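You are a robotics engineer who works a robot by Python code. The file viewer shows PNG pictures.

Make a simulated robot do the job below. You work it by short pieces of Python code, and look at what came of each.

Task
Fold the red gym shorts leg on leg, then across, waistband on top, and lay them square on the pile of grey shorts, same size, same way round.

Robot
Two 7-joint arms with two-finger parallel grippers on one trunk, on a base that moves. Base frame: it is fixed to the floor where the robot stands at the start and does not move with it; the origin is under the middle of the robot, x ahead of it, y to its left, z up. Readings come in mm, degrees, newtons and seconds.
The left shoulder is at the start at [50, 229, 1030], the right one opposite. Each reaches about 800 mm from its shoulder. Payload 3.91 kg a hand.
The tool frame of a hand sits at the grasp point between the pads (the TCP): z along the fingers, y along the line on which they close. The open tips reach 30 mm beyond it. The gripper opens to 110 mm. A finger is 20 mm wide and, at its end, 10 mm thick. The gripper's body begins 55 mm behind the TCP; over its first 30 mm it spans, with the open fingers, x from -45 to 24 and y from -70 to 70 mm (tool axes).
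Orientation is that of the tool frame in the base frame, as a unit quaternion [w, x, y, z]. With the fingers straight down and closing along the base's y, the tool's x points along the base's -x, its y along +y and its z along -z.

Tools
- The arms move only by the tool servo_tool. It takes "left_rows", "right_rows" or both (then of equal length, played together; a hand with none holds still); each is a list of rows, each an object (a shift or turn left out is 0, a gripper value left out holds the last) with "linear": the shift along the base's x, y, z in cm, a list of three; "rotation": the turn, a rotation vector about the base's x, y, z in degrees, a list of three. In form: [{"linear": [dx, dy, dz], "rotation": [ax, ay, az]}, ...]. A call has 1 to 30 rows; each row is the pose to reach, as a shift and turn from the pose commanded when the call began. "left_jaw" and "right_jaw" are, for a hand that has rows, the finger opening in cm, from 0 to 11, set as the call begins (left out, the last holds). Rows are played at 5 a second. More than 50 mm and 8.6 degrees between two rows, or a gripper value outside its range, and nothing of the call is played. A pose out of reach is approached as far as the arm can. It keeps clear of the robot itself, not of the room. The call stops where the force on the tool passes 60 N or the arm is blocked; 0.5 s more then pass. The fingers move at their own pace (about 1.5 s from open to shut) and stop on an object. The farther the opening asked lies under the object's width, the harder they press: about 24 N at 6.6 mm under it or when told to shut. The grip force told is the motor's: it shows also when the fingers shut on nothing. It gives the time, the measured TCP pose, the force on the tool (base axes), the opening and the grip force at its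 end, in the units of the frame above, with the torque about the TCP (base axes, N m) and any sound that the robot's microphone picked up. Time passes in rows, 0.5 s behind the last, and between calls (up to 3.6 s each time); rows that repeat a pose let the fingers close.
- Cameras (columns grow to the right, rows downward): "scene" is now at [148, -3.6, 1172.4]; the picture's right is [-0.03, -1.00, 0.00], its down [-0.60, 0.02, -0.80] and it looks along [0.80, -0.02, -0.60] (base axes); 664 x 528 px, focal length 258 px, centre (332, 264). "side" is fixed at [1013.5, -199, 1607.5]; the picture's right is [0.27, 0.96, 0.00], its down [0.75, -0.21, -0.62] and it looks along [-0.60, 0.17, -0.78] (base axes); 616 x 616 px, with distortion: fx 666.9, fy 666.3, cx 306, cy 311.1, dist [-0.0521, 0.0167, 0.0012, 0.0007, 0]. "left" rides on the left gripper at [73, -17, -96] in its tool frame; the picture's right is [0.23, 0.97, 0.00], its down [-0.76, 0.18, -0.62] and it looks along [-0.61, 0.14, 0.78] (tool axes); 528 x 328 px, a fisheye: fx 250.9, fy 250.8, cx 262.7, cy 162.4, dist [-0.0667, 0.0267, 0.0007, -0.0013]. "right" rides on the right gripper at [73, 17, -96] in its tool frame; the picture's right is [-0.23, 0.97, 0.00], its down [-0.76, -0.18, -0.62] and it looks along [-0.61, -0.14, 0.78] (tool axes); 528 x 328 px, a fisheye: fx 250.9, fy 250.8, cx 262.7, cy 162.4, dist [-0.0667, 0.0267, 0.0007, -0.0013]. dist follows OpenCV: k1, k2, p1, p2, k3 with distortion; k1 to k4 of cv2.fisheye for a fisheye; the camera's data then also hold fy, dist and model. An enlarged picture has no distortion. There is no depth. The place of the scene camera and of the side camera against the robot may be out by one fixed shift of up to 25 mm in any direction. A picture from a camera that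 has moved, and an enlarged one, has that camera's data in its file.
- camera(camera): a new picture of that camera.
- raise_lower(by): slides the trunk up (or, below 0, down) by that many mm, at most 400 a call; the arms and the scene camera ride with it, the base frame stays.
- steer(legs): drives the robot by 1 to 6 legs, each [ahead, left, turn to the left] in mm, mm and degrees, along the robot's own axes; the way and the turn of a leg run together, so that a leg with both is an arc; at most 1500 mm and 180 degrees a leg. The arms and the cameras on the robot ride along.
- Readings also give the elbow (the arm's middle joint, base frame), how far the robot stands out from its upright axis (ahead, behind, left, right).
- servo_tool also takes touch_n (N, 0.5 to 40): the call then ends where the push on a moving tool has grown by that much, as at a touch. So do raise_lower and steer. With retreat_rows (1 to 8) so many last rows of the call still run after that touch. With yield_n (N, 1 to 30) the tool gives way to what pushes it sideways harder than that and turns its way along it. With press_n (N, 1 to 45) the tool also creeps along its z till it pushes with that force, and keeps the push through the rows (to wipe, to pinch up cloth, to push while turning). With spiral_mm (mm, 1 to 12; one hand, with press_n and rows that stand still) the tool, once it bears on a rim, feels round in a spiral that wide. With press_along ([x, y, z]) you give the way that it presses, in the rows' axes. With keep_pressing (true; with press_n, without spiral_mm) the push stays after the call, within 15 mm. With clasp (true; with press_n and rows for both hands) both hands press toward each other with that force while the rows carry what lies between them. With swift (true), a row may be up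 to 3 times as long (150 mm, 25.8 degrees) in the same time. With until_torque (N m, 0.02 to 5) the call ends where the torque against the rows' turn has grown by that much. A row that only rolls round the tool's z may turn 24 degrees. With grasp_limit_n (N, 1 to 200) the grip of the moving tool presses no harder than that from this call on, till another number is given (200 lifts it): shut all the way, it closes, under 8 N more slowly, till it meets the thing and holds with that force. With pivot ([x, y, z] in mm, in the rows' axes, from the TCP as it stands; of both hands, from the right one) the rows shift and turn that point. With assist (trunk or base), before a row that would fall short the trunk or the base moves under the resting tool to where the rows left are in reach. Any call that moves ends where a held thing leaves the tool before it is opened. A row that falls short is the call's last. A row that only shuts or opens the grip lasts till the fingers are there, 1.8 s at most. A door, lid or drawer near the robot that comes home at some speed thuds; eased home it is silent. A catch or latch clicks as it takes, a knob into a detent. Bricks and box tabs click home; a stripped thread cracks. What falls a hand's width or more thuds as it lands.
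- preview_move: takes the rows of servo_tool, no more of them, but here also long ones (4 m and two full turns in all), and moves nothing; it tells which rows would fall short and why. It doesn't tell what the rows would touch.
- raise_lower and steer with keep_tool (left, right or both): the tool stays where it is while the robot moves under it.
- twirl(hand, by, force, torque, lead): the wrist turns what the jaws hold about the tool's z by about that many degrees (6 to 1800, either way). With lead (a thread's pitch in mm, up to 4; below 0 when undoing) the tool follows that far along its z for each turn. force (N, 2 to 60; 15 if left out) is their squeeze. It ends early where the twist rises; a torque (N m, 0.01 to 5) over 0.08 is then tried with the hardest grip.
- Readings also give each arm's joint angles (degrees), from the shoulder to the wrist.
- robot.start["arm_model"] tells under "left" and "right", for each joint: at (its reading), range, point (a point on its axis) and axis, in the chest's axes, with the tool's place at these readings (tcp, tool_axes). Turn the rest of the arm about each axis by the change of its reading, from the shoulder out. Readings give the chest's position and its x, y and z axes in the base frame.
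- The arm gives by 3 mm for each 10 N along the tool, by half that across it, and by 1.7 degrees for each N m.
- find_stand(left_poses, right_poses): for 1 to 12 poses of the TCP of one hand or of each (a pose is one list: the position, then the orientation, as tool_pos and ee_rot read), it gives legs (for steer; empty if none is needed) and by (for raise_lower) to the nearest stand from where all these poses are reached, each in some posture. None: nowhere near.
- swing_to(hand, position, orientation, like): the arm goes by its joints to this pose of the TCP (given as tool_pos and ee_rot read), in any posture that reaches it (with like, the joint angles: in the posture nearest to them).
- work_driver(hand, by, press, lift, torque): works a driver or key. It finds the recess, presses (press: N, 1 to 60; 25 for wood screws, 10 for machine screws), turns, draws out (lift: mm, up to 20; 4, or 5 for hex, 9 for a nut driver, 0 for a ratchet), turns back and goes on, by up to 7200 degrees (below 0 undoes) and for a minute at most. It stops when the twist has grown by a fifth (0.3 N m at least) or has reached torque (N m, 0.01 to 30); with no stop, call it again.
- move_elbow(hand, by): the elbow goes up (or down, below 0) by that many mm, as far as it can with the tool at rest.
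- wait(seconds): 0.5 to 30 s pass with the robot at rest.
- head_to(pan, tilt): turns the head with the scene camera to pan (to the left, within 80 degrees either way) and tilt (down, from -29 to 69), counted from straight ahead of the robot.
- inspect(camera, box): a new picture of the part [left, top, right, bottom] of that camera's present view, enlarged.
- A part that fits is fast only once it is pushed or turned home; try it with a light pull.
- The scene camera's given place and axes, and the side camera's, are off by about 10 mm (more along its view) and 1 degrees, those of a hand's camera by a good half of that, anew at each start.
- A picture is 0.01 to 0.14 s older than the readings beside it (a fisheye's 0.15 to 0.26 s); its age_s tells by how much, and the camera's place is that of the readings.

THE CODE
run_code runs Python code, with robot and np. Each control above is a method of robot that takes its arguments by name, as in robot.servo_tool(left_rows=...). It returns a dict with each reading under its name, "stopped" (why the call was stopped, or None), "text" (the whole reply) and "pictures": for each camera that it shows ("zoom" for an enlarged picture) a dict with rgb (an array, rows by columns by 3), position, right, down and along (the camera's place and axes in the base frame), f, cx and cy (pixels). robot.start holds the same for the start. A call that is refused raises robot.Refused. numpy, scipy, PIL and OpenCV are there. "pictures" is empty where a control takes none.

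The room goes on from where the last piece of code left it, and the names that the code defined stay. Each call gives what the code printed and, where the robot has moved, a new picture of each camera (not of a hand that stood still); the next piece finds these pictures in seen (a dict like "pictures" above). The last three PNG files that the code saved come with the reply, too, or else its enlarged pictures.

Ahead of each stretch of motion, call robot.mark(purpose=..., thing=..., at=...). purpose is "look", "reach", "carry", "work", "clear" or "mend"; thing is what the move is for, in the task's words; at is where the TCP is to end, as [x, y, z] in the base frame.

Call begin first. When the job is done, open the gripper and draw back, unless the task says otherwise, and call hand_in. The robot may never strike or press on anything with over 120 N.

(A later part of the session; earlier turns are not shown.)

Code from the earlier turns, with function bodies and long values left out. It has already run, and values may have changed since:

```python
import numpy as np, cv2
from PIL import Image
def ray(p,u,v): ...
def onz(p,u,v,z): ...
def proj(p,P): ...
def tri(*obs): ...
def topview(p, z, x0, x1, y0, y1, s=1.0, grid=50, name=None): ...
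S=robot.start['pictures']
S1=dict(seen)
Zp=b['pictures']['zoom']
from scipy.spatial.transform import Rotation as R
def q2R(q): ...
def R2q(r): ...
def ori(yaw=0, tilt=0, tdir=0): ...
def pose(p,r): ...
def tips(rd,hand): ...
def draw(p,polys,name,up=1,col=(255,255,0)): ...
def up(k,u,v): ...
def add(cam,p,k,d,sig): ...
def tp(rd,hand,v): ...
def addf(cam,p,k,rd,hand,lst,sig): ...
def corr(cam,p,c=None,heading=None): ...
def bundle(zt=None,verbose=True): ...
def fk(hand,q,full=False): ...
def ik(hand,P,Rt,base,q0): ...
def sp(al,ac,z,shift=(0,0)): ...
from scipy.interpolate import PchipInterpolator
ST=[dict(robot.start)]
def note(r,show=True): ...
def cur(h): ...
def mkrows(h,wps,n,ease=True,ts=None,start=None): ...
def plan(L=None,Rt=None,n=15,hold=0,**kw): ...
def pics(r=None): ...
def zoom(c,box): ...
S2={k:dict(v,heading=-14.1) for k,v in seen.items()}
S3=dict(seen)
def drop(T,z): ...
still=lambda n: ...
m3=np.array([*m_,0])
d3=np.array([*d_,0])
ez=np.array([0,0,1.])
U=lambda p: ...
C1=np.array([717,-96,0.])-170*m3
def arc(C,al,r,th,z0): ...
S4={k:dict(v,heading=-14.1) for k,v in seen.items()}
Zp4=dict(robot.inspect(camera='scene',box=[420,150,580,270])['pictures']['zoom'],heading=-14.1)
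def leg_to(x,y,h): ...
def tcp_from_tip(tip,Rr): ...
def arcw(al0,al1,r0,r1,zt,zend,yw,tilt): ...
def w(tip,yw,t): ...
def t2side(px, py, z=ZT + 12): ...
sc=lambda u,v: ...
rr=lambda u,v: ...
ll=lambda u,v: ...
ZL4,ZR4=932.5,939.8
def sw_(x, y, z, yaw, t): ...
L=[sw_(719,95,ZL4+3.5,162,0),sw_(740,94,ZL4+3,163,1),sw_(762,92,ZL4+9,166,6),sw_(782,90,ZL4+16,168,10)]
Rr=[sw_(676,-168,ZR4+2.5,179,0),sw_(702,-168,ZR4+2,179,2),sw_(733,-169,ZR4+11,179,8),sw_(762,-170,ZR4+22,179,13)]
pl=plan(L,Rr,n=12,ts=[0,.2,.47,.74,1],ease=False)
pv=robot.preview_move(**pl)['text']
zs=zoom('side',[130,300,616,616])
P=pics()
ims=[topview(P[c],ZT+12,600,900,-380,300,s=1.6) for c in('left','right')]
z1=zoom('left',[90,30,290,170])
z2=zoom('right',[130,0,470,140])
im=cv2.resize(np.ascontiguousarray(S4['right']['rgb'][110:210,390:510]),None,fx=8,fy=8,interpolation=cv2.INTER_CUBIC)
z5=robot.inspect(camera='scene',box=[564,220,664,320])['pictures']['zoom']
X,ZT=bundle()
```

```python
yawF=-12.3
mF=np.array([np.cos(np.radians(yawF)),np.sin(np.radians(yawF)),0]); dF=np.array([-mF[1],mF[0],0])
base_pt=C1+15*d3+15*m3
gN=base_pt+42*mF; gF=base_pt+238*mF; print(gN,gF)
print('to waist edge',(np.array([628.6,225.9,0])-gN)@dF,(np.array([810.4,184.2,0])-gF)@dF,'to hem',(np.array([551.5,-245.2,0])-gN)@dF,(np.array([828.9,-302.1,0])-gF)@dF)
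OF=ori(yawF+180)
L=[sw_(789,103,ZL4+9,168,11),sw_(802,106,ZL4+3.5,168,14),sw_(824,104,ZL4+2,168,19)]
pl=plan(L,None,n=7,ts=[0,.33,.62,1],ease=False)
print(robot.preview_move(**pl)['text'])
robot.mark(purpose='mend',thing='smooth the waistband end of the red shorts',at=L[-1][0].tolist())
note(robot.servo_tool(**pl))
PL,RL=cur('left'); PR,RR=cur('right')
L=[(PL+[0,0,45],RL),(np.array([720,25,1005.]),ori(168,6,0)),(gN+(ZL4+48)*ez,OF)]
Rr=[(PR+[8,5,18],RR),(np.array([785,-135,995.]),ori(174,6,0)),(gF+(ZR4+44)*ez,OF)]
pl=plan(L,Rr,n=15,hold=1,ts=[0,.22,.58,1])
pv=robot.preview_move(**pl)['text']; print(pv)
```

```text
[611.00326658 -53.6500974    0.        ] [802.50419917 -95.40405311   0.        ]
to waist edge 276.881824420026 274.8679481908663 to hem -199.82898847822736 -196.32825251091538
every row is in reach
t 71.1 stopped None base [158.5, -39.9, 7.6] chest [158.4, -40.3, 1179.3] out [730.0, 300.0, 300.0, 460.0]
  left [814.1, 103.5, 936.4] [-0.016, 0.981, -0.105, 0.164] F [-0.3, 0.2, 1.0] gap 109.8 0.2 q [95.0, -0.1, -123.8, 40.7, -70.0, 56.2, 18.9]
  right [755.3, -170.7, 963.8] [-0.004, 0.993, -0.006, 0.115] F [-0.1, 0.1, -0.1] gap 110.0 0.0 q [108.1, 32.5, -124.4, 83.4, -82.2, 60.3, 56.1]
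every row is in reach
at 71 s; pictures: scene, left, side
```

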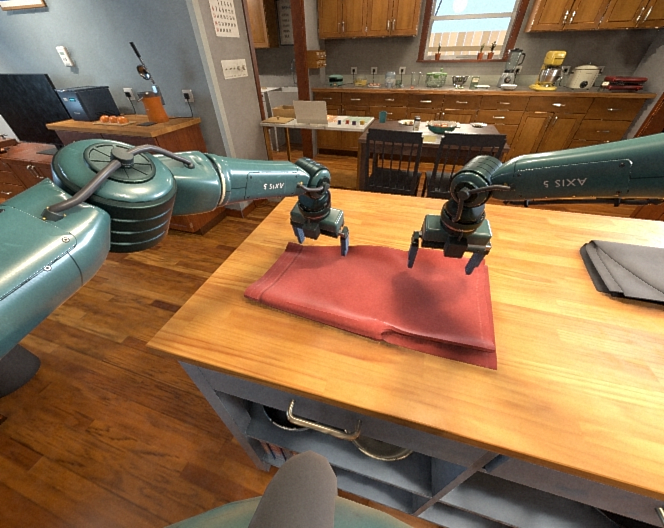

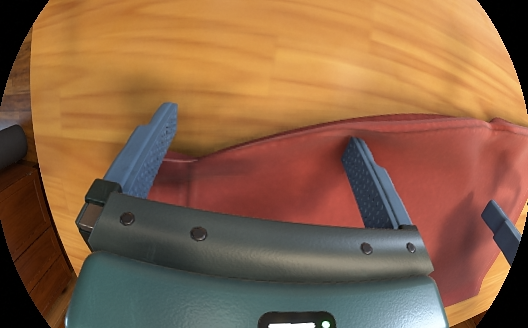

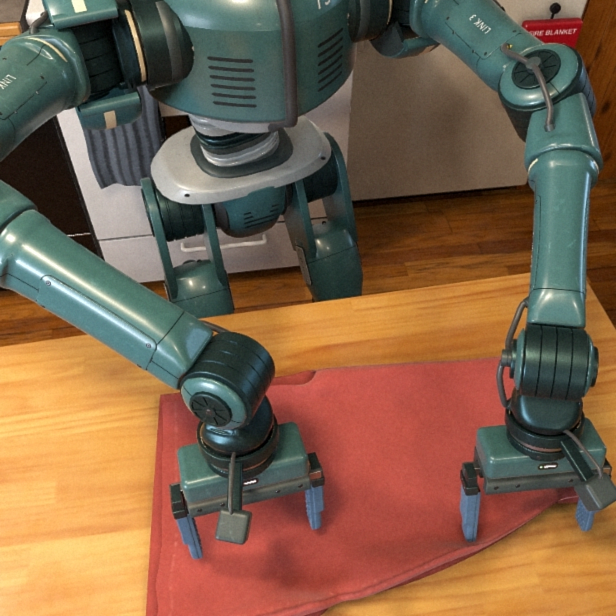

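```python
L=[(PL+[-3,0,45],RL),(np.array([665,45,1005.]),ori(168,4,0)),(gN+(ZL4+48)*ez,OF)]
Rr=[(PR+[10,3,18],RR),(np.array([795,-150,995.]),ori(174,6,0)),(gF+(ZR4+44)*ez,OF)]
pl=plan(L,Rr,n=15,hold=1,ts=[0,.2,.62,1])
pv=robot.preview_move(**pl)['text']; print(pv)
if 'every row' in pv:
    robot.mark(purpose='reach',thing='red gym shorts at the cross-fold line',at=(gN+ZL4*ez).tolist())
    note(robot.servo_tool(**pl,left_jaw=8,right_jaw=8))
    for h in('left','right'):
        T=tips(ST[0],h)
        draw(corr(h,robot.camera(camera=h)['pictures'][h]),T+drop(T,ZT+10),h+'.png',up=2)
    zs=zoom('side',[130,300,616,616]); topview(zs,ZT+12,450,900,-380,300,s=1.6,name='t1.png')
```

```text
every row is in reach
t 74.5 stopped None base [158.5, -39.9, 7.6] chest [158.5, -40.2, 1179.0] out [720.0, 300.0, 300.0, 330.0]
  left [610.3, -53.4, 979.7] [0.0, 0.994, -0.105, 0.001] F [0.1, -0.5, 0.0] gap 79.8 0.0 q [112.3, -5.7, -120.8, 78.3, -58.7, 65.2, 50.8]
  right [802.0, -94.6, 983.7] [0.001, 0.994, -0.11, -0.002] F [0.1, -0.4, -0.2] gap 80.0 0.1 q [98.4, 8.7, -117.4, 39.6, -64.2, 80.6, 47.0]
at 75 s; pictures: scene, right, left, side, left.png, right.png, t1.png
```

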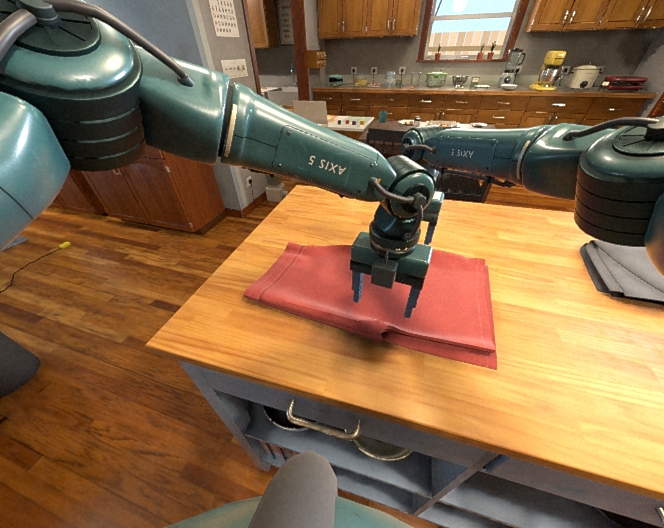

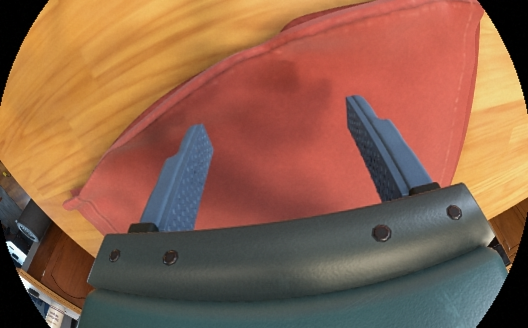

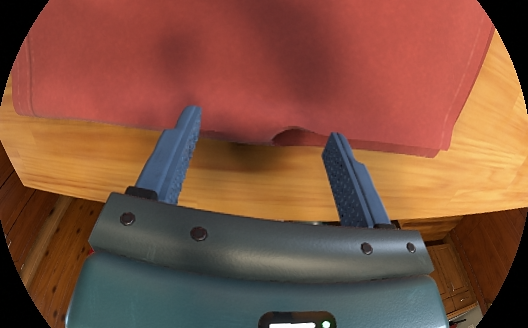

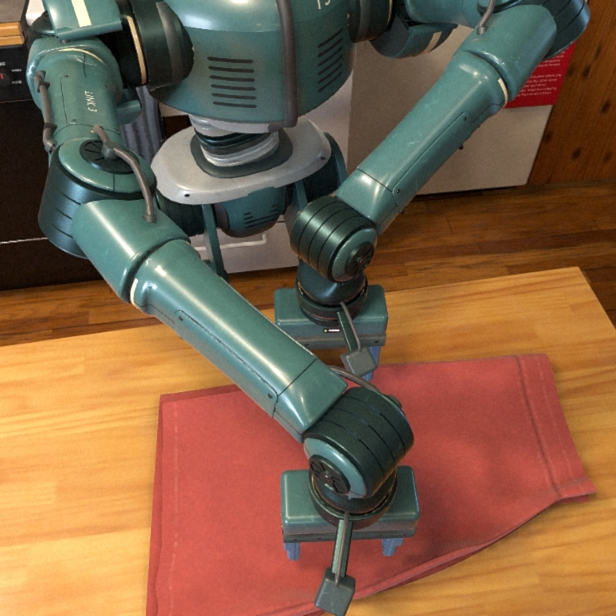

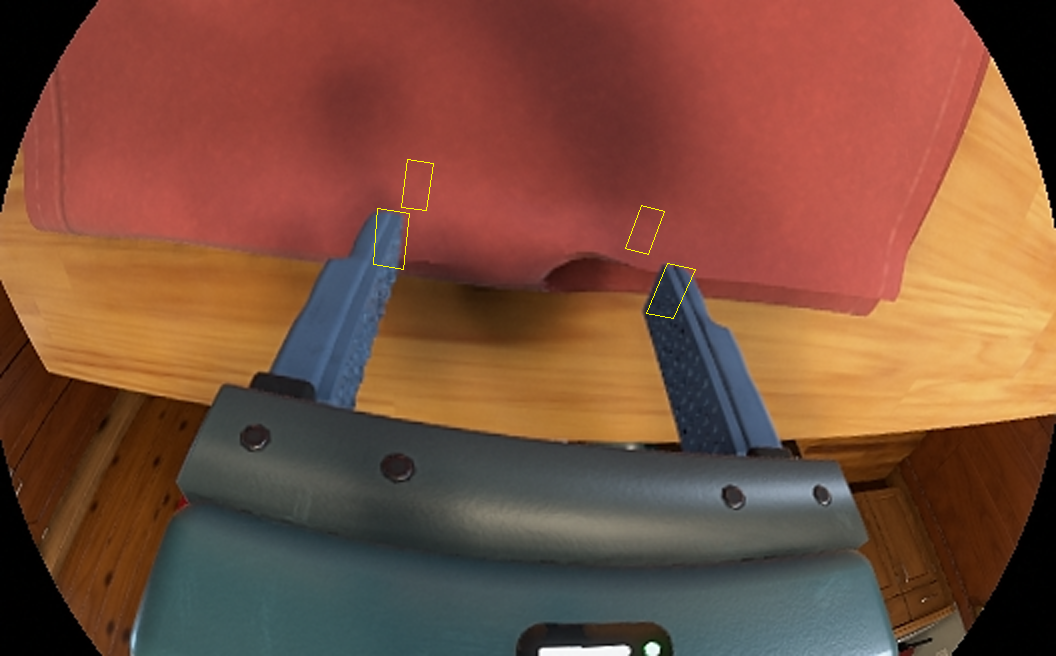

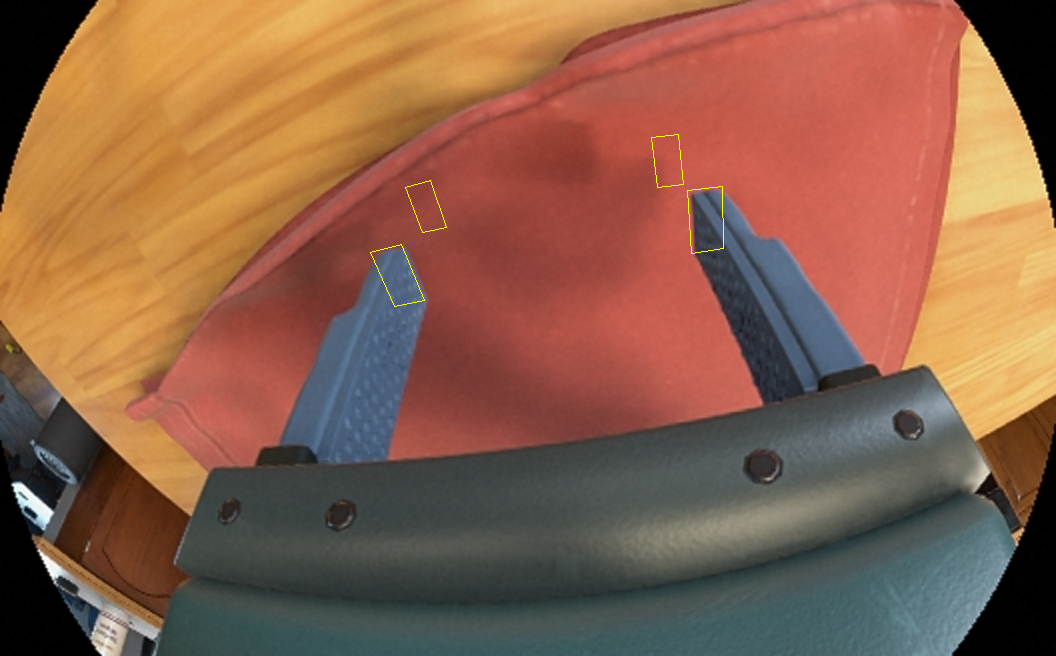

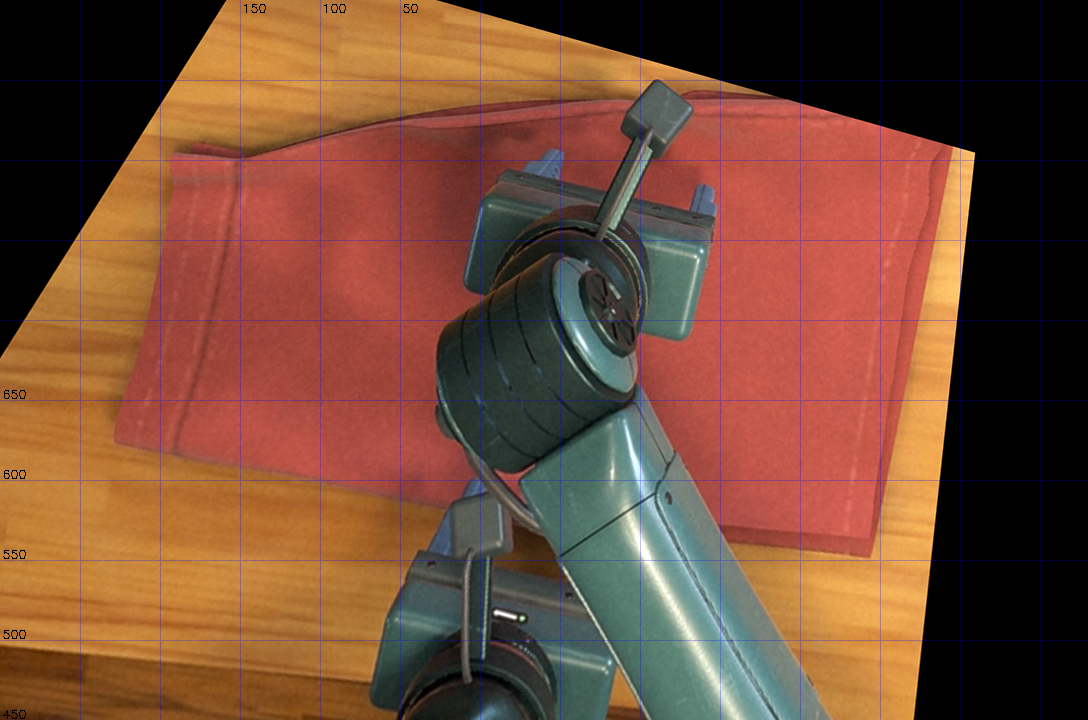

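```python
gN2=gN+4*mF+1*dF; gF2=gF+2*mF+1*dF
note(robot.servo_tool(**plan([(gN2+(ZL4+3)*ez,OF)],[(gF2+(ZR4+3)*ez,OF)],n=7),touch_n=6))
note(robot.servo_tool(left_rows=still(6),right_rows=still(6),press_n=9))
robot.mark(purpose='work',thing='pinch the red shorts along the cross fold',at=(gN2+ZL4*ez).tolist())
note(robot.servo_tool(left_rows=still(8),right_rows=still(8),press_n=9,left_jaw=0,right_jaw=0,grasp_limit_n=7.8))
```

```text
t 76.8 stopped None base [158.5, -39.9, 7.6] chest [158.6, -40.1, 1179.0] out [720.0, 300.0, 300.0, 330.0]
  left [615.3, -53.0, 936.1] [0.0, 0.994, -0.11, 0.001] F [0.3, -0.2, 1.5] gap 79.8 0.1 q [107.3, -7.2, -123.6, 76.0, -61.5, 61.8, 50.3]
  right [805.4, -95.3, 942.6] [0.0, 0.994, -0.106, 0.001] F [-0.2, 0.1, 0.4] gap 80.0 0.1 q [94.0, 7.7, -117.9, 37.1, -65.4, 77.1, 45.6]
t 78.4 stopped None base [158.5, -39.9, 7.6] chest [157.2, -40.3, 1179.0] out [720.0, 300.0, 300.0, 330.0]
  left [615.4, -53.7, 931.6] [0.002, 0.994, -0.109, 0.001] F [-1.2, 0.0, 7.8] gap 79.8 0.0 q [106.6, -7.5, -123.9, 75.5, -61.8, 61.3, 50.3]
  right [805.1, -95.4, 937.5] [-0.001, 0.994, -0.107, 0.003] F [0.1, -0.7, 7.9] gap 80.0 0.0 q [93.2, 7.6, -117.8, 36.5, -65.6, 76.5, 45.4]
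t 85.4 stopped None base [158.5, -39.9, 7.6] chest [157.2, -40.4, 1179.0] out [720.0, 300.0, 300.0, 320.0]
  left [615.6, -54.6, 931.4] [0.001, 0.994, -0.108, 0.001] F [1.5, -2.0, 8.7] gap 17.6 6.0 q [106.4, -7.6, -123.7, 75.2, -61.9, 61.6, 50.4]
  right [805.3, -95.2, 937.4] [-0.001, 0.994, -0.107, 0.003] F [-0.4, 0.2, 9.2] gap 16.8 6.4 q [93.1, 7.3, -117.6, 36.1, -65.8, 76.7, 45.3]
at 85 s; pictures: scene, right, left, side
```

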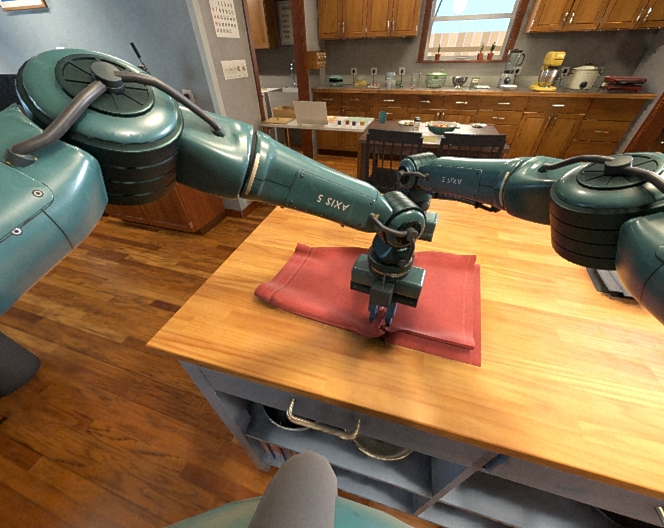

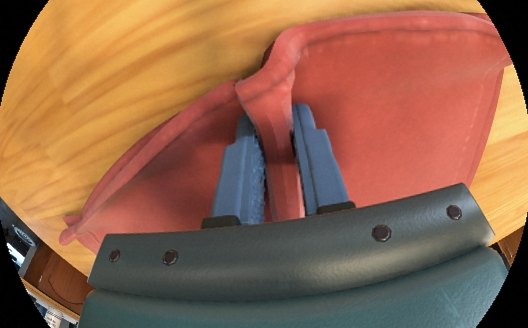

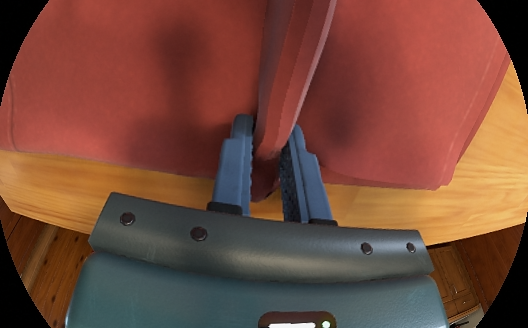

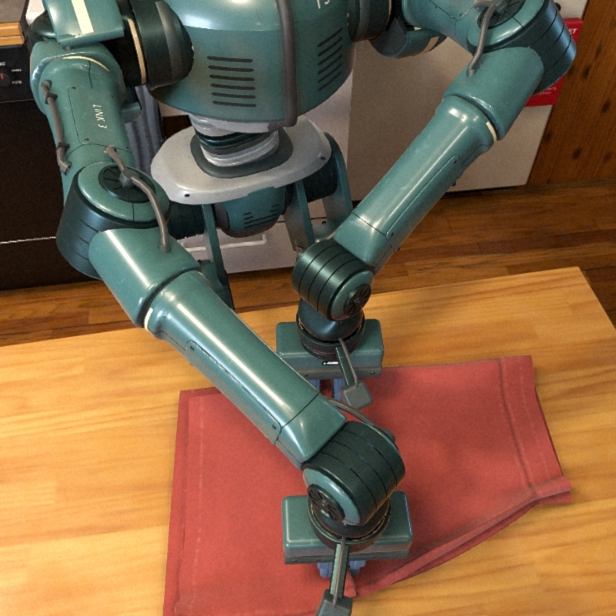

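```python
note(robot.servo_tool(left_rows=still(4),right_rows=still(4),left_jaw=0,right_jaw=0,grasp_limit_n=200))
PL,RL=cur('left'); PR,RR=cur('right')
robot.mark(purpose='work',thing='lift the red shorts at the middle to fold them across',at=(PL+290*ez).tolist())
note(robot.servo_tool(**plan([(PL+70*ez,OF)],[(PR+70*ez,OF)],n=8)))
z2=zoom('scene',[290,270,470,390]); Image.fromarray(z2['rgb']).save('a.png')
z3=zoom('side',[270,500,430,616]); Image.fromarray(z3['rgb']).save('b.png')
z1=zoom('right',[170,0,390,220]); Image.fromarray(z1['rgb']).save('c.png')
```

```text
t 86.6 stopped None base [158.5, -39.9, 7.6] chest [157.2, -40.3, 1179.0] out [720.0, 300.0, 300.0, 320.0]
  left [615.6, -54.4, 931.4] [0.001, 0.994, -0.108, 0.001] F [1.6, -3.0, 8.5] gap 10.7 21.9 q [106.4, -7.5, -123.7, 75.3, -61.9, 61.6, 50.4]
  right [805.3, -93.9, 937.1] [-0.001, 0.994, -0.107, 0.002] F [-0.9, 2.4, 9.5] gap 13.0 23.8 q [92.9, 7.1, -117.5, 35.7, -65.7, 76.9, 45.2]
t 88.7 stopped None base [158.5, -39.9, 7.6] chest [158.9, -40.4, 1178.8] out [720.0, 300.0, 300.0, 330.0]
  left [616.8, -53.1, 996.7] [-0.001, 0.994, -0.108, -0.002] F [1.6, -0.4, -0.3] gap 9.4 18.8 q [112.7, -5.3, -118.9, 76.3, -58.3, 68.4, 49.2]
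  right [805.0, -95.4, 1002.1] [0.001, 0.994, -0.106, 0.0] F [-1.2, 0.1, -0.5] gap 12.6 23.9 q [99.5, 8.5, -115.9, 38.4, -64.9, 82.8, 46.1]
at 89 s; pictures: scene, right, left, side, a.png, b.png, c.png
```

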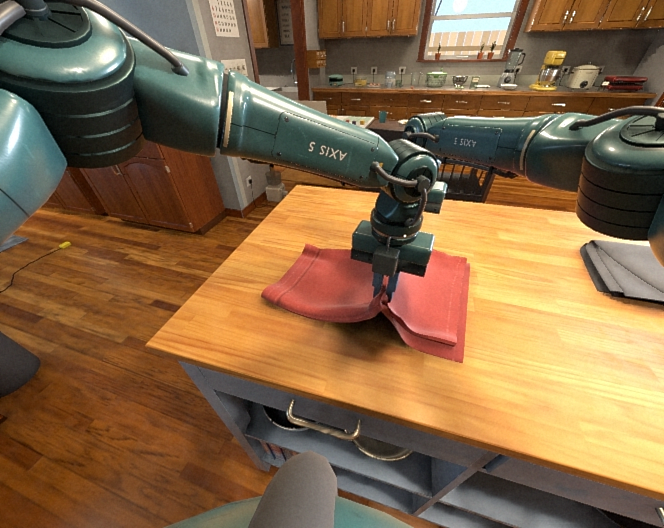

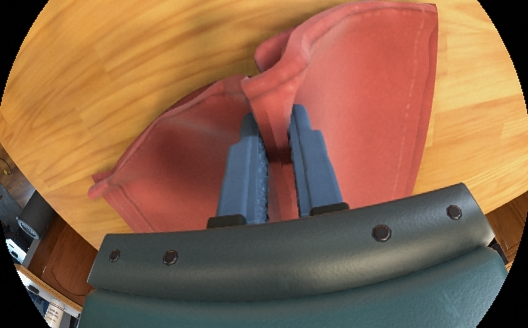

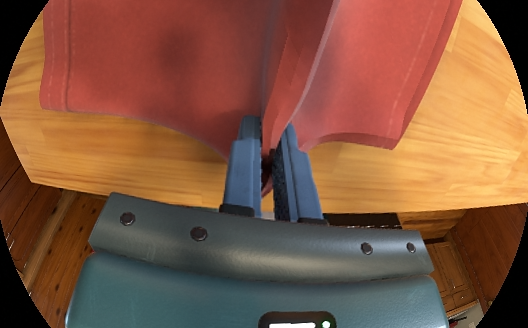

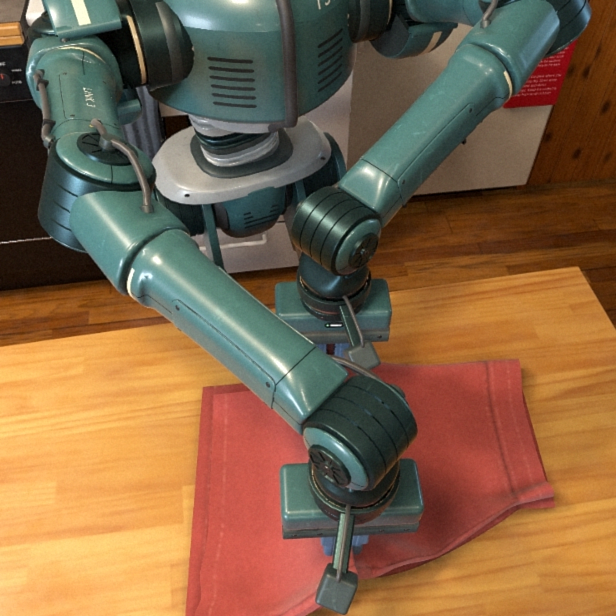

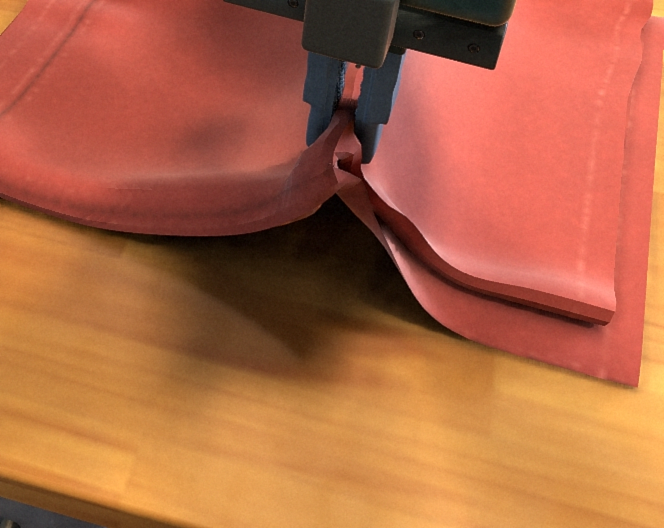

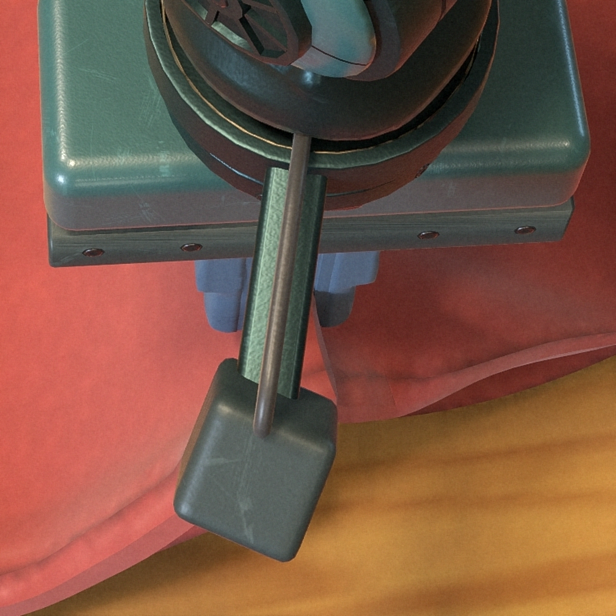

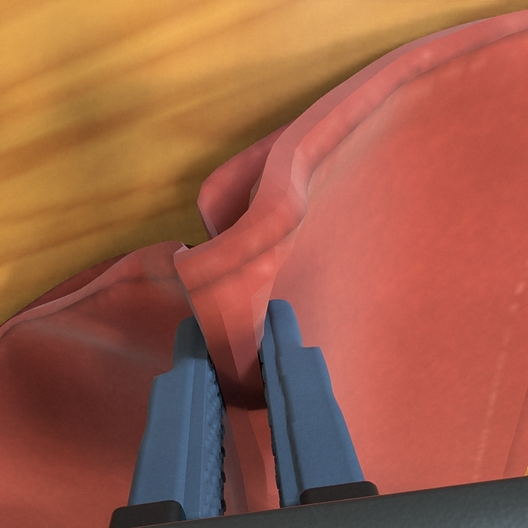

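```python
SEP=190.0
def pair(M,phi,t,dz=5.5,sep=None,tip=False):
    sep=SEP if sep is None else sep
    e=np.array([np.cos(np.radians(phi)),np.sin(np.radians(phi)),0]); r_=ori(phi+180,t,phi+90)
    M=np.array(M,float)
    if tip: M=tcp_from_tip(M,r_)
    return (M-e*sep/2,r_),(M+e*sep/2+dz*ez,r_)
def pairplan(W,n,hold=0,ts=None,ease=True,**kw):
    # W: list of (M,phi,t); interpolated in these terms so that the hands keep their distance
    PL,RL=cur('left'); PR,RR=cur('right')
    e=PR-PL; phi0=np.degrees(np.arctan2(e[1],e[0])); phi0+=360*np.round((W[0][1]-phi0)/360)
    zt=(RL.apply([0,0,1])+RR.apply([0,0,1]))/2
    t0=np.degrees(np.arctan2(zt@[-np.sin(np.radians(phi0)),np.cos(np.radians(phi0)),0],-zt[2]))
    M0=(PL+PR)/2; M0[2]=PL[2]
    if kw.get('tip'): M0=M0+30*zt
    A=np.array([[*M0,phi0,t0,np.hypot(*e[:2]),e[2]]]+[[*w[0],w[1],w[2],kw.get('sep',SEP),kw.get('dz',5.5)] for w in W],float)
    if ts is None:
        seg=np.maximum(np.linalg.norm(np.diff(A[:,:3],axis=0),axis=1),5*np.abs(np.diff(A[:,3:5],axis=0)).max(1))+1e-3; ts=np.r_[0,np.cumsum(seg)]/seg.sum()
    f=PchipInterpolator(ts,A); out=dict(left_rows=[],right_rows=[])
    for i in range(1,n+1):
        t=i/n; t=min(1,0.5*t+0.5*(3*t*t-2*t**3) if ease else t); v=f(t)
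        for k,(P_,R_),(P0,R0_) in zip(out,pair(v[:3],v[3],v[4],dz=v[6],sep=v[5],tip=kw.get('tip',False)),((PL,RL),(PR,RR))):
            out[k].append(dict(linear=((P_-P0)/10).round(3).tolist(),rotation=np.degrees((R_*R0_.inv()).as_rotvec()).round(3).tolist()))
    for k in out: out[k]+=[out[k][-1]]*hold
    return out
W=[((695,-68,1085),-13.5,0),((665,-52,1180),-25,0),((650,-15,1238),-55,4),((654,26,1250),-82.4,10)]
pl=pairplan(W,n=26,hold=2)
pv=robot.preview_move(**pl)['text']; print(pv)
if 'every row' in pv:
    robot.mark(purpose='work',thing='fold the red shorts across by lifting their middle',at=pair(*W[-1])[0][0].tolist())
    note(robot.servo_tool(**pl))
```

```text
every row is in reach
t 94.6 stopped None base [158.5, -39.9, 7.6] chest [158.8, -40.4, 1180.4] out [550.0, 300.0, 390.0, 380.0]
  left [640.4, 119.9, 1249.6] [-0.065, 0.751, -0.655, 0.058] F [0.1, -0.4, -1.1] gap 8.4 16.7 q [127.2, 21.2, -98.8, 75.5, -65.8, 97.5, -36.0]
  right [667.0, -68.2, 1254.7] [-0.063, 0.75, -0.656, 0.055] F [-0.5, 0.0, -1.3] gap 8.4 18.9 q [138.1, 17.9, -116.7, 74.3, -51.6, 89.1, 137.5]
at 95 s; pictures: scene, right, left, side
```

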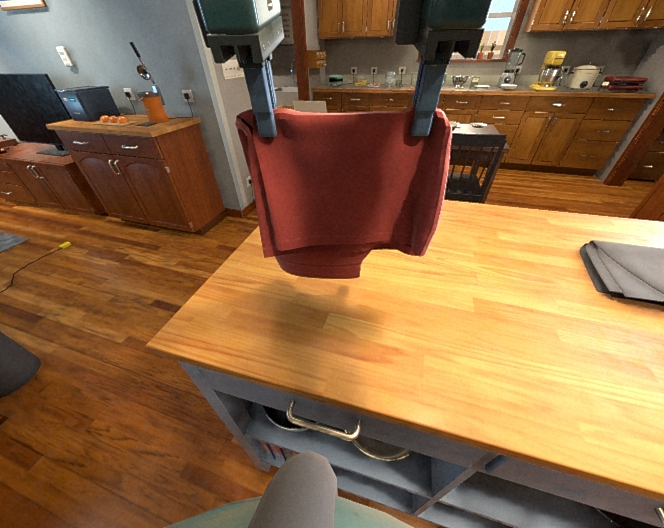

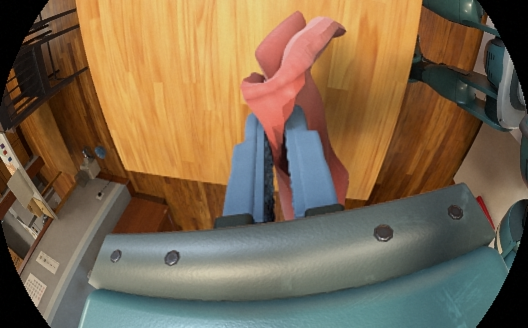

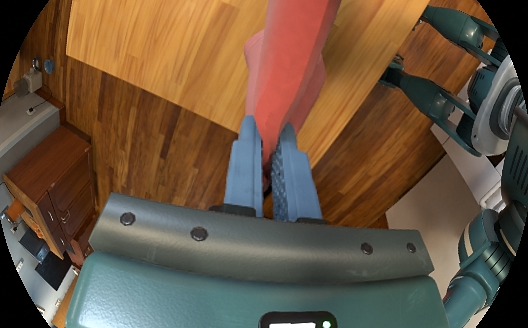

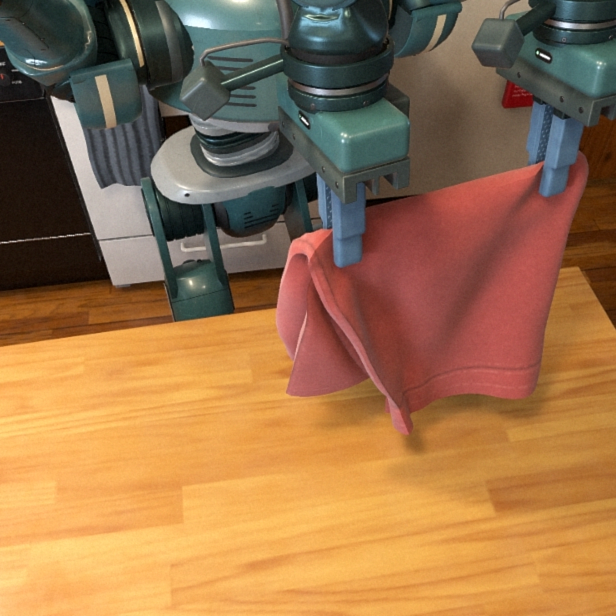

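```python
z2=zoom('scene',[210,80,480,300]); Image.fromarray(z2['rgb']).resize((1328,1056),Image.BICUBIC).save('a.png')
z3=zoom('side',[255,200,475,450]); Image.fromarray(z3['rgb']).resize((1000,1000),Image.BICUBIC).save('b.png')
z1=zoom('right',[190,0,390,200]); Image.fromarray(z1['rgb']).resize((900,900),Image.BICUBIC).save('c.png')
```

```text
at 96 s; pictures: a.png, b.png, c.png
```

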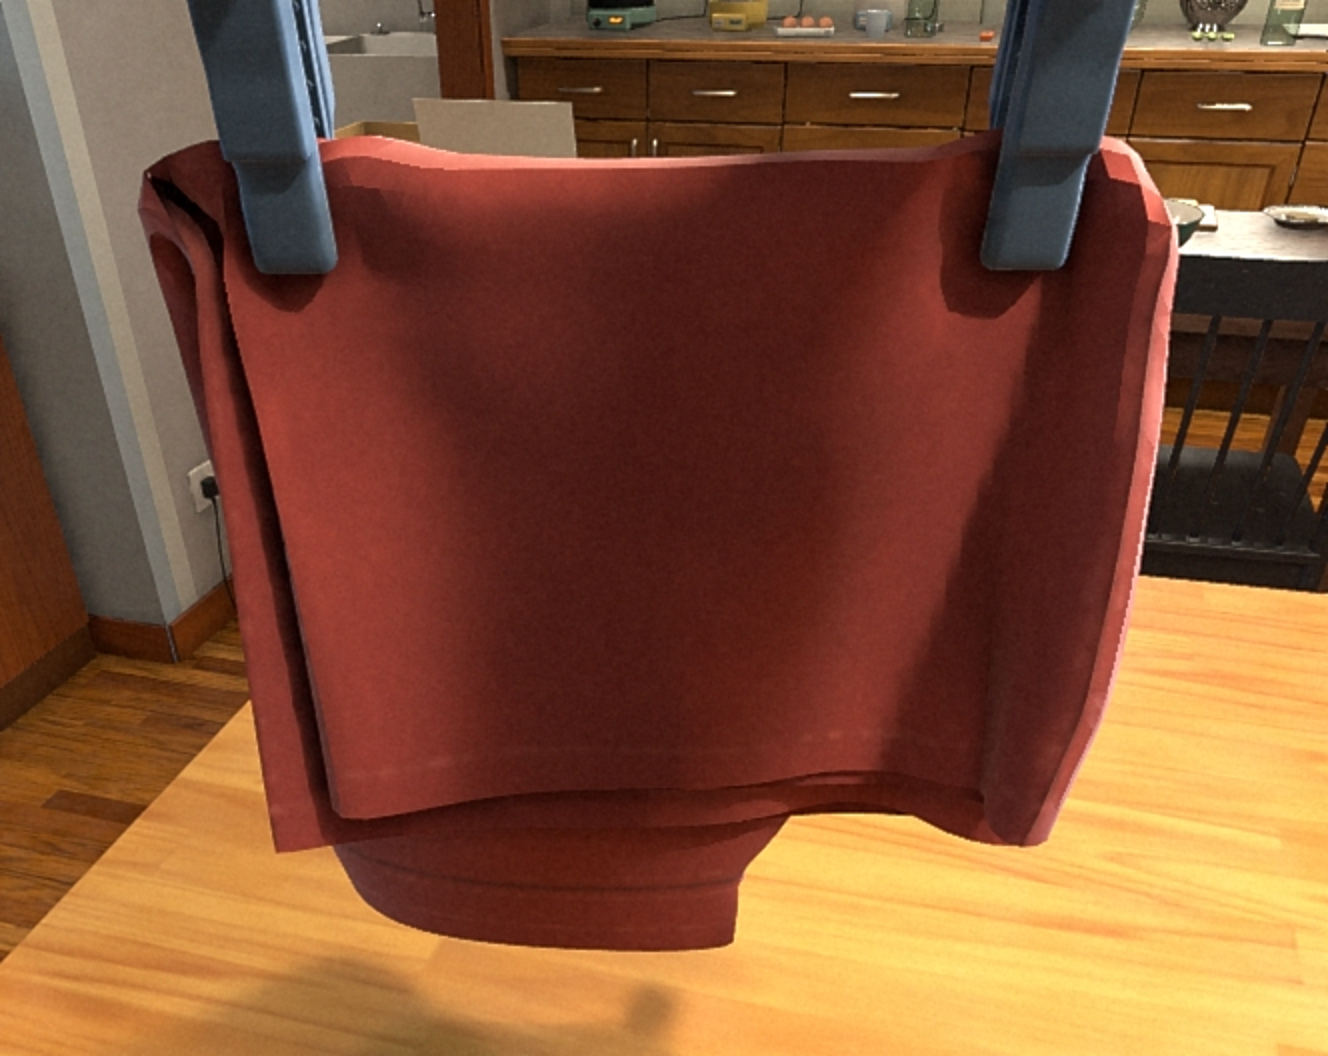

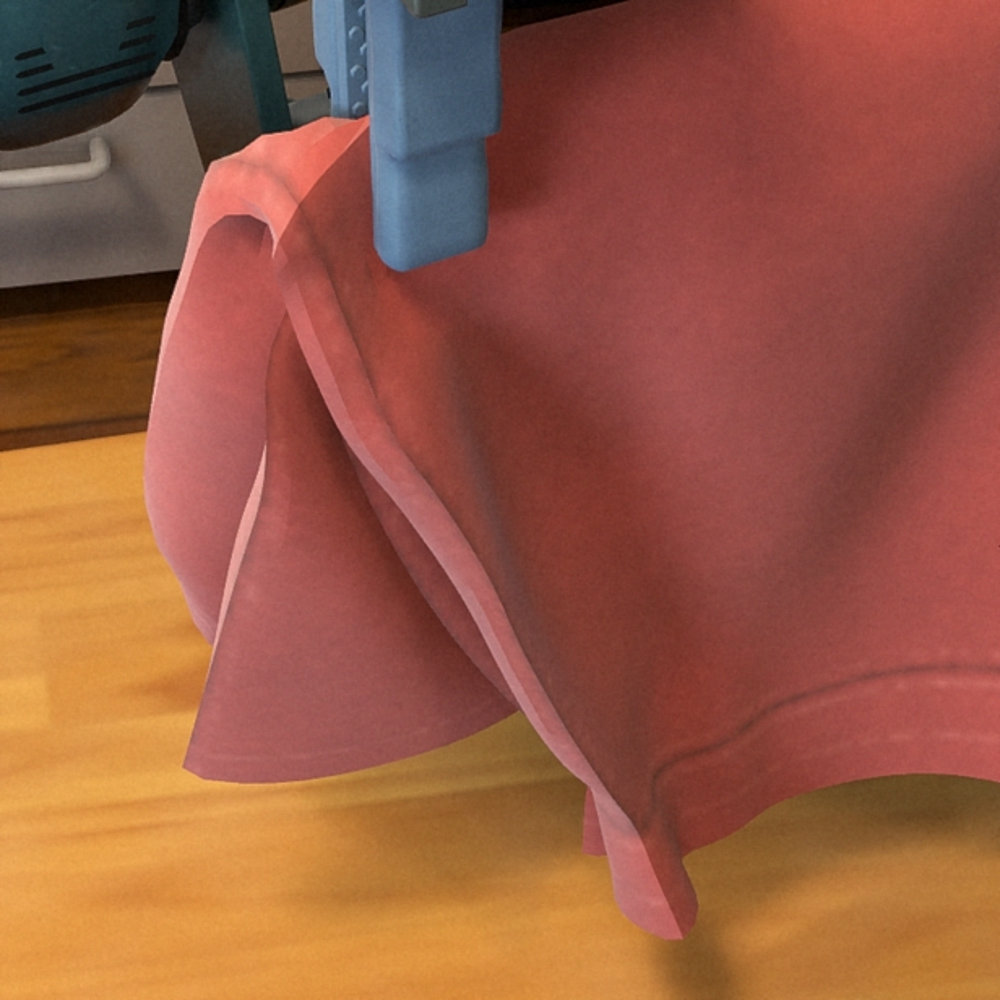

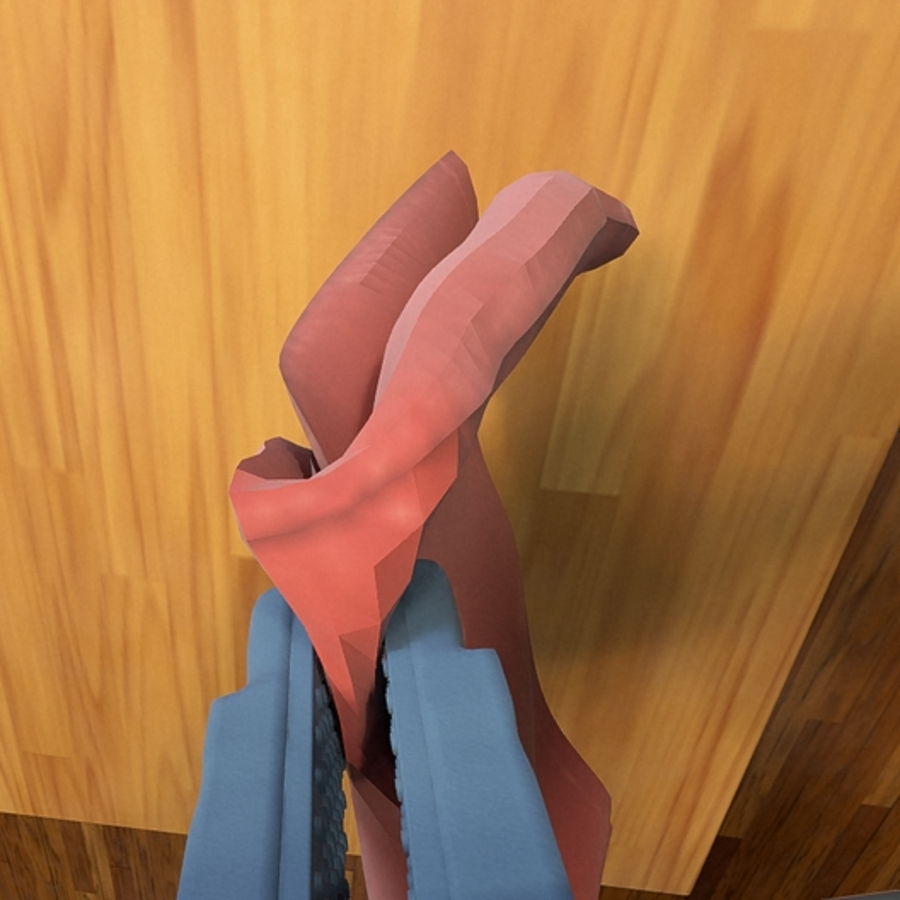

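```python
fw=np.array([np.cos(np.radians(7.6)),np.sin(np.radians(7.6)),0])
M=np.array([158.5,-39.9,1215])+560*fw
pl=pairplan([(M,-82.4,48)],n=10,hold=1,tip=True)
pv=robot.preview_move(**pl)['text']; print(pv)
if 'every row' in pv:
    robot.mark(purpose='carry',thing='folded red gym shorts to the pile of grey shorts',at=[935,-800,965])
    note(robot.servo_tool(**pl))
    note(robot.head_to(pan=-62,tilt=38))
```

```text
every row is in reach
t 98.2 stopped None base [158.5, -39.9, 7.6] chest [158.9, -40.6, 1179.4] out [570.0, 300.0, 430.0, 410.0]
  left [678.8, 125.9, 1235.4] [-0.303, 0.686, -0.604, 0.269] F [0.0, 0.1, -1.3] gap 7.1 13.1 q [130.8, 29.6, -106.1, 102.2, -100.4, 71.9, -15.4]
  right [704.0, -62.7, 1240.8] [-0.308, 0.688, -0.601, 0.267] F [-0.2, 0.1, -1.9] gap 8.4 19.1 q [145.7, 23.7, -124.4, 102.0, -89.2, 57.9, 166.0]
t 100.0 stopped None base [158.5, -39.9, 7.6] chest [158.9, -40.6, 1179.4] out [570.0, 300.0, 430.0, 410.0]
  left [679.0, 125.7, 1235.5] [-0.307, 0.685, -0.604, 0.268] F [0.1, -0.2, -1.4] gap 7.1 13.0 q [130.9, 29.5, -106.2, 102.2, -100.7, 71.9, -15.3]
  right [704.1, -62.8, 1240.9] [-0.308, 0.688, -0.601, 0.267] F [0.0, 0.1, -2.0] gap 8.4 18.5 q [145.7, 23.7, -124.4, 101.9, -89.1, 57.9, 166.0]
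at 100 s; pictures: scene, right, left, side
```

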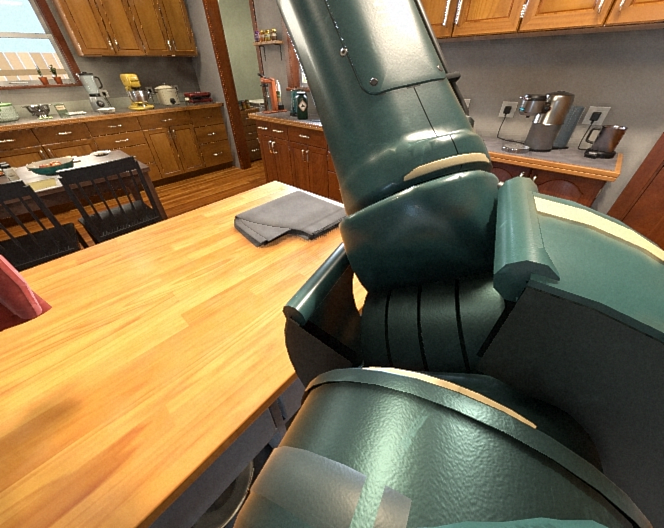

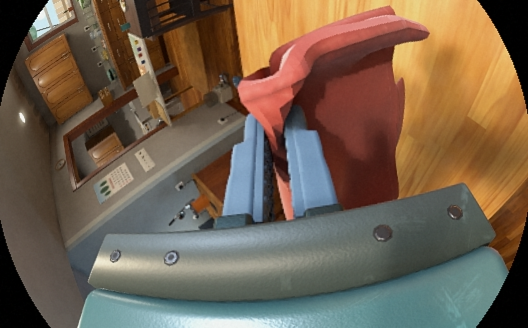

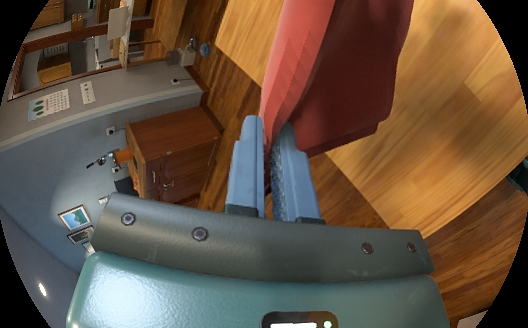

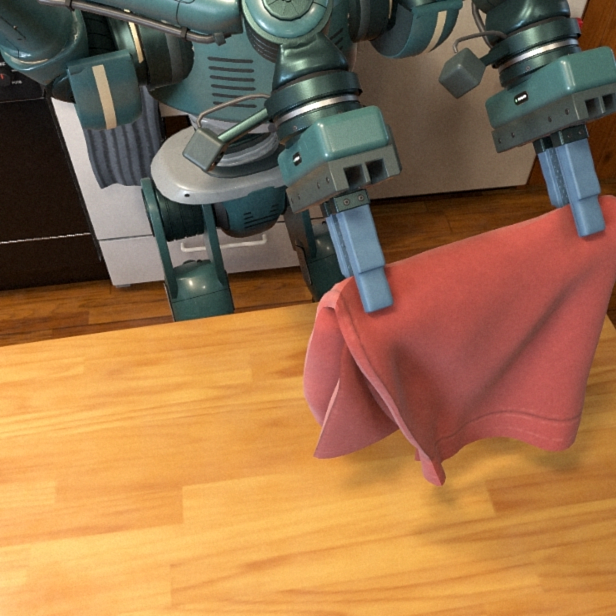

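```python
ims=[topview(p,0,-900,2300,-2200,300,s=0.2,grid=500) for p in (corr('right',S2['right']),corr('right',S4['right']),corr('right',S3['right']))]
ims2=[topview(p,0,-900,2300,-2200,300,s=0.2,grid=500) for p in (corr('scene',S4['scene']),corr('scene',S1['scene']),corr('right',S['right']))]
Image.fromarray(np.vstack([np.hstack(ims),np.hstack(ims2)])).save('floor.png')
p=corr('scene',seen['scene'],heading=7.6)
print([onz(p,u,v,905).round() for u,v in [(618,177),(500,160),(250,115),(320,130)]])
```

```text
[array([ -106., -1769.,   905.]), array([  352., -1761.,   905.]), array([ 2628., -2054.,   905.]), array([ 1594., -1855.,   905.])]
at 100 s; pictures: floor.png
```

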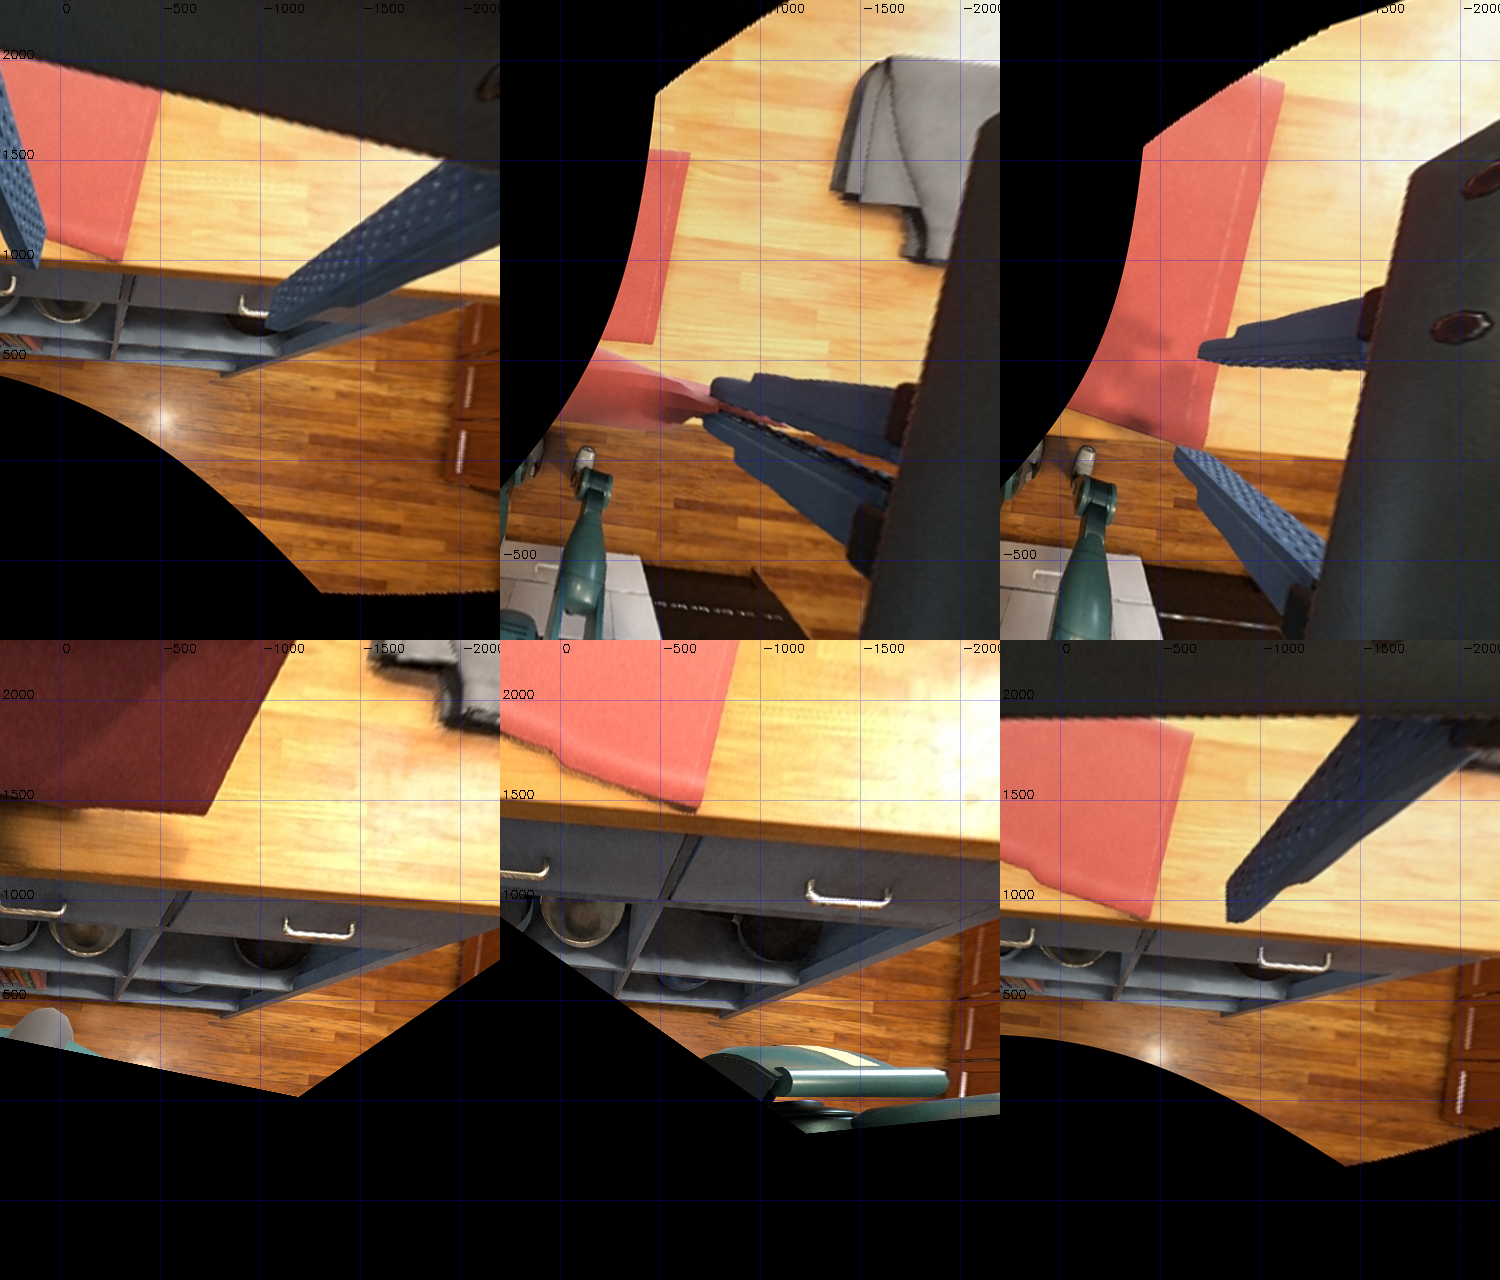

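```python
def legs_through(pts):
    bx,by,bh=ST[0]['robot x, y, heading']; out=[]
    for x,y,h in pts:
        dh=h-bh
        v=R.from_euler('z',-(bh+dh/2),degrees=True).apply([x-bx,y-by,0])[:2]/np.sinc(np.radians(dh/2)/np.pi)
        out.append([round(float(v[0]),1),round(float(v[1]),1),round(float(dh),1)]); bx,by,bh=x,y,h
    return out
lg=legs_through([(-20,-825,7.6),(354,-1270,95),(1060,-1330,95)]); print(lg)
robot.mark(purpose='carry',thing='folded red gym shorts round the island to the grey pile',at=[935,-800,965])
note(robot.steer(legs=lg))
```

```text
[[-280.8, -754.6, 0.0], [-125.2, -629.4, 87.4], [-121.3, -698.1, 0.0]]
t 118.3 stopped stopped in leg 2: the robot was blocked (base on something outside, right, 0.44 m up); the commanded pose is now the measured one base [308.7, -1254.9, 86.9] chest [308.6, -1255.6, 1179.5] out [570.0, 300.0, 420.0, 410.0]
  left [242.7, -714.0, 1235.3] [-0.407, 0.913, -0.027, 0.009] F [0.2, 0.5, -1.2] gap 6.9 12.8 q [130.9, 29.3, -106.2, 102.2, -100.7, 72.2, -15.0]
  right [432.0, -724.3, 1240.9] [-0.408, 0.913, -0.024, 0.009] F [0.4, 0.1, -1.5] gap 8.6 19.3 q [145.8, 23.7, -124.4, 102.0, -89.2, 57.9, 166.1]
at 118 s; pictures: scene, right, left, side
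```

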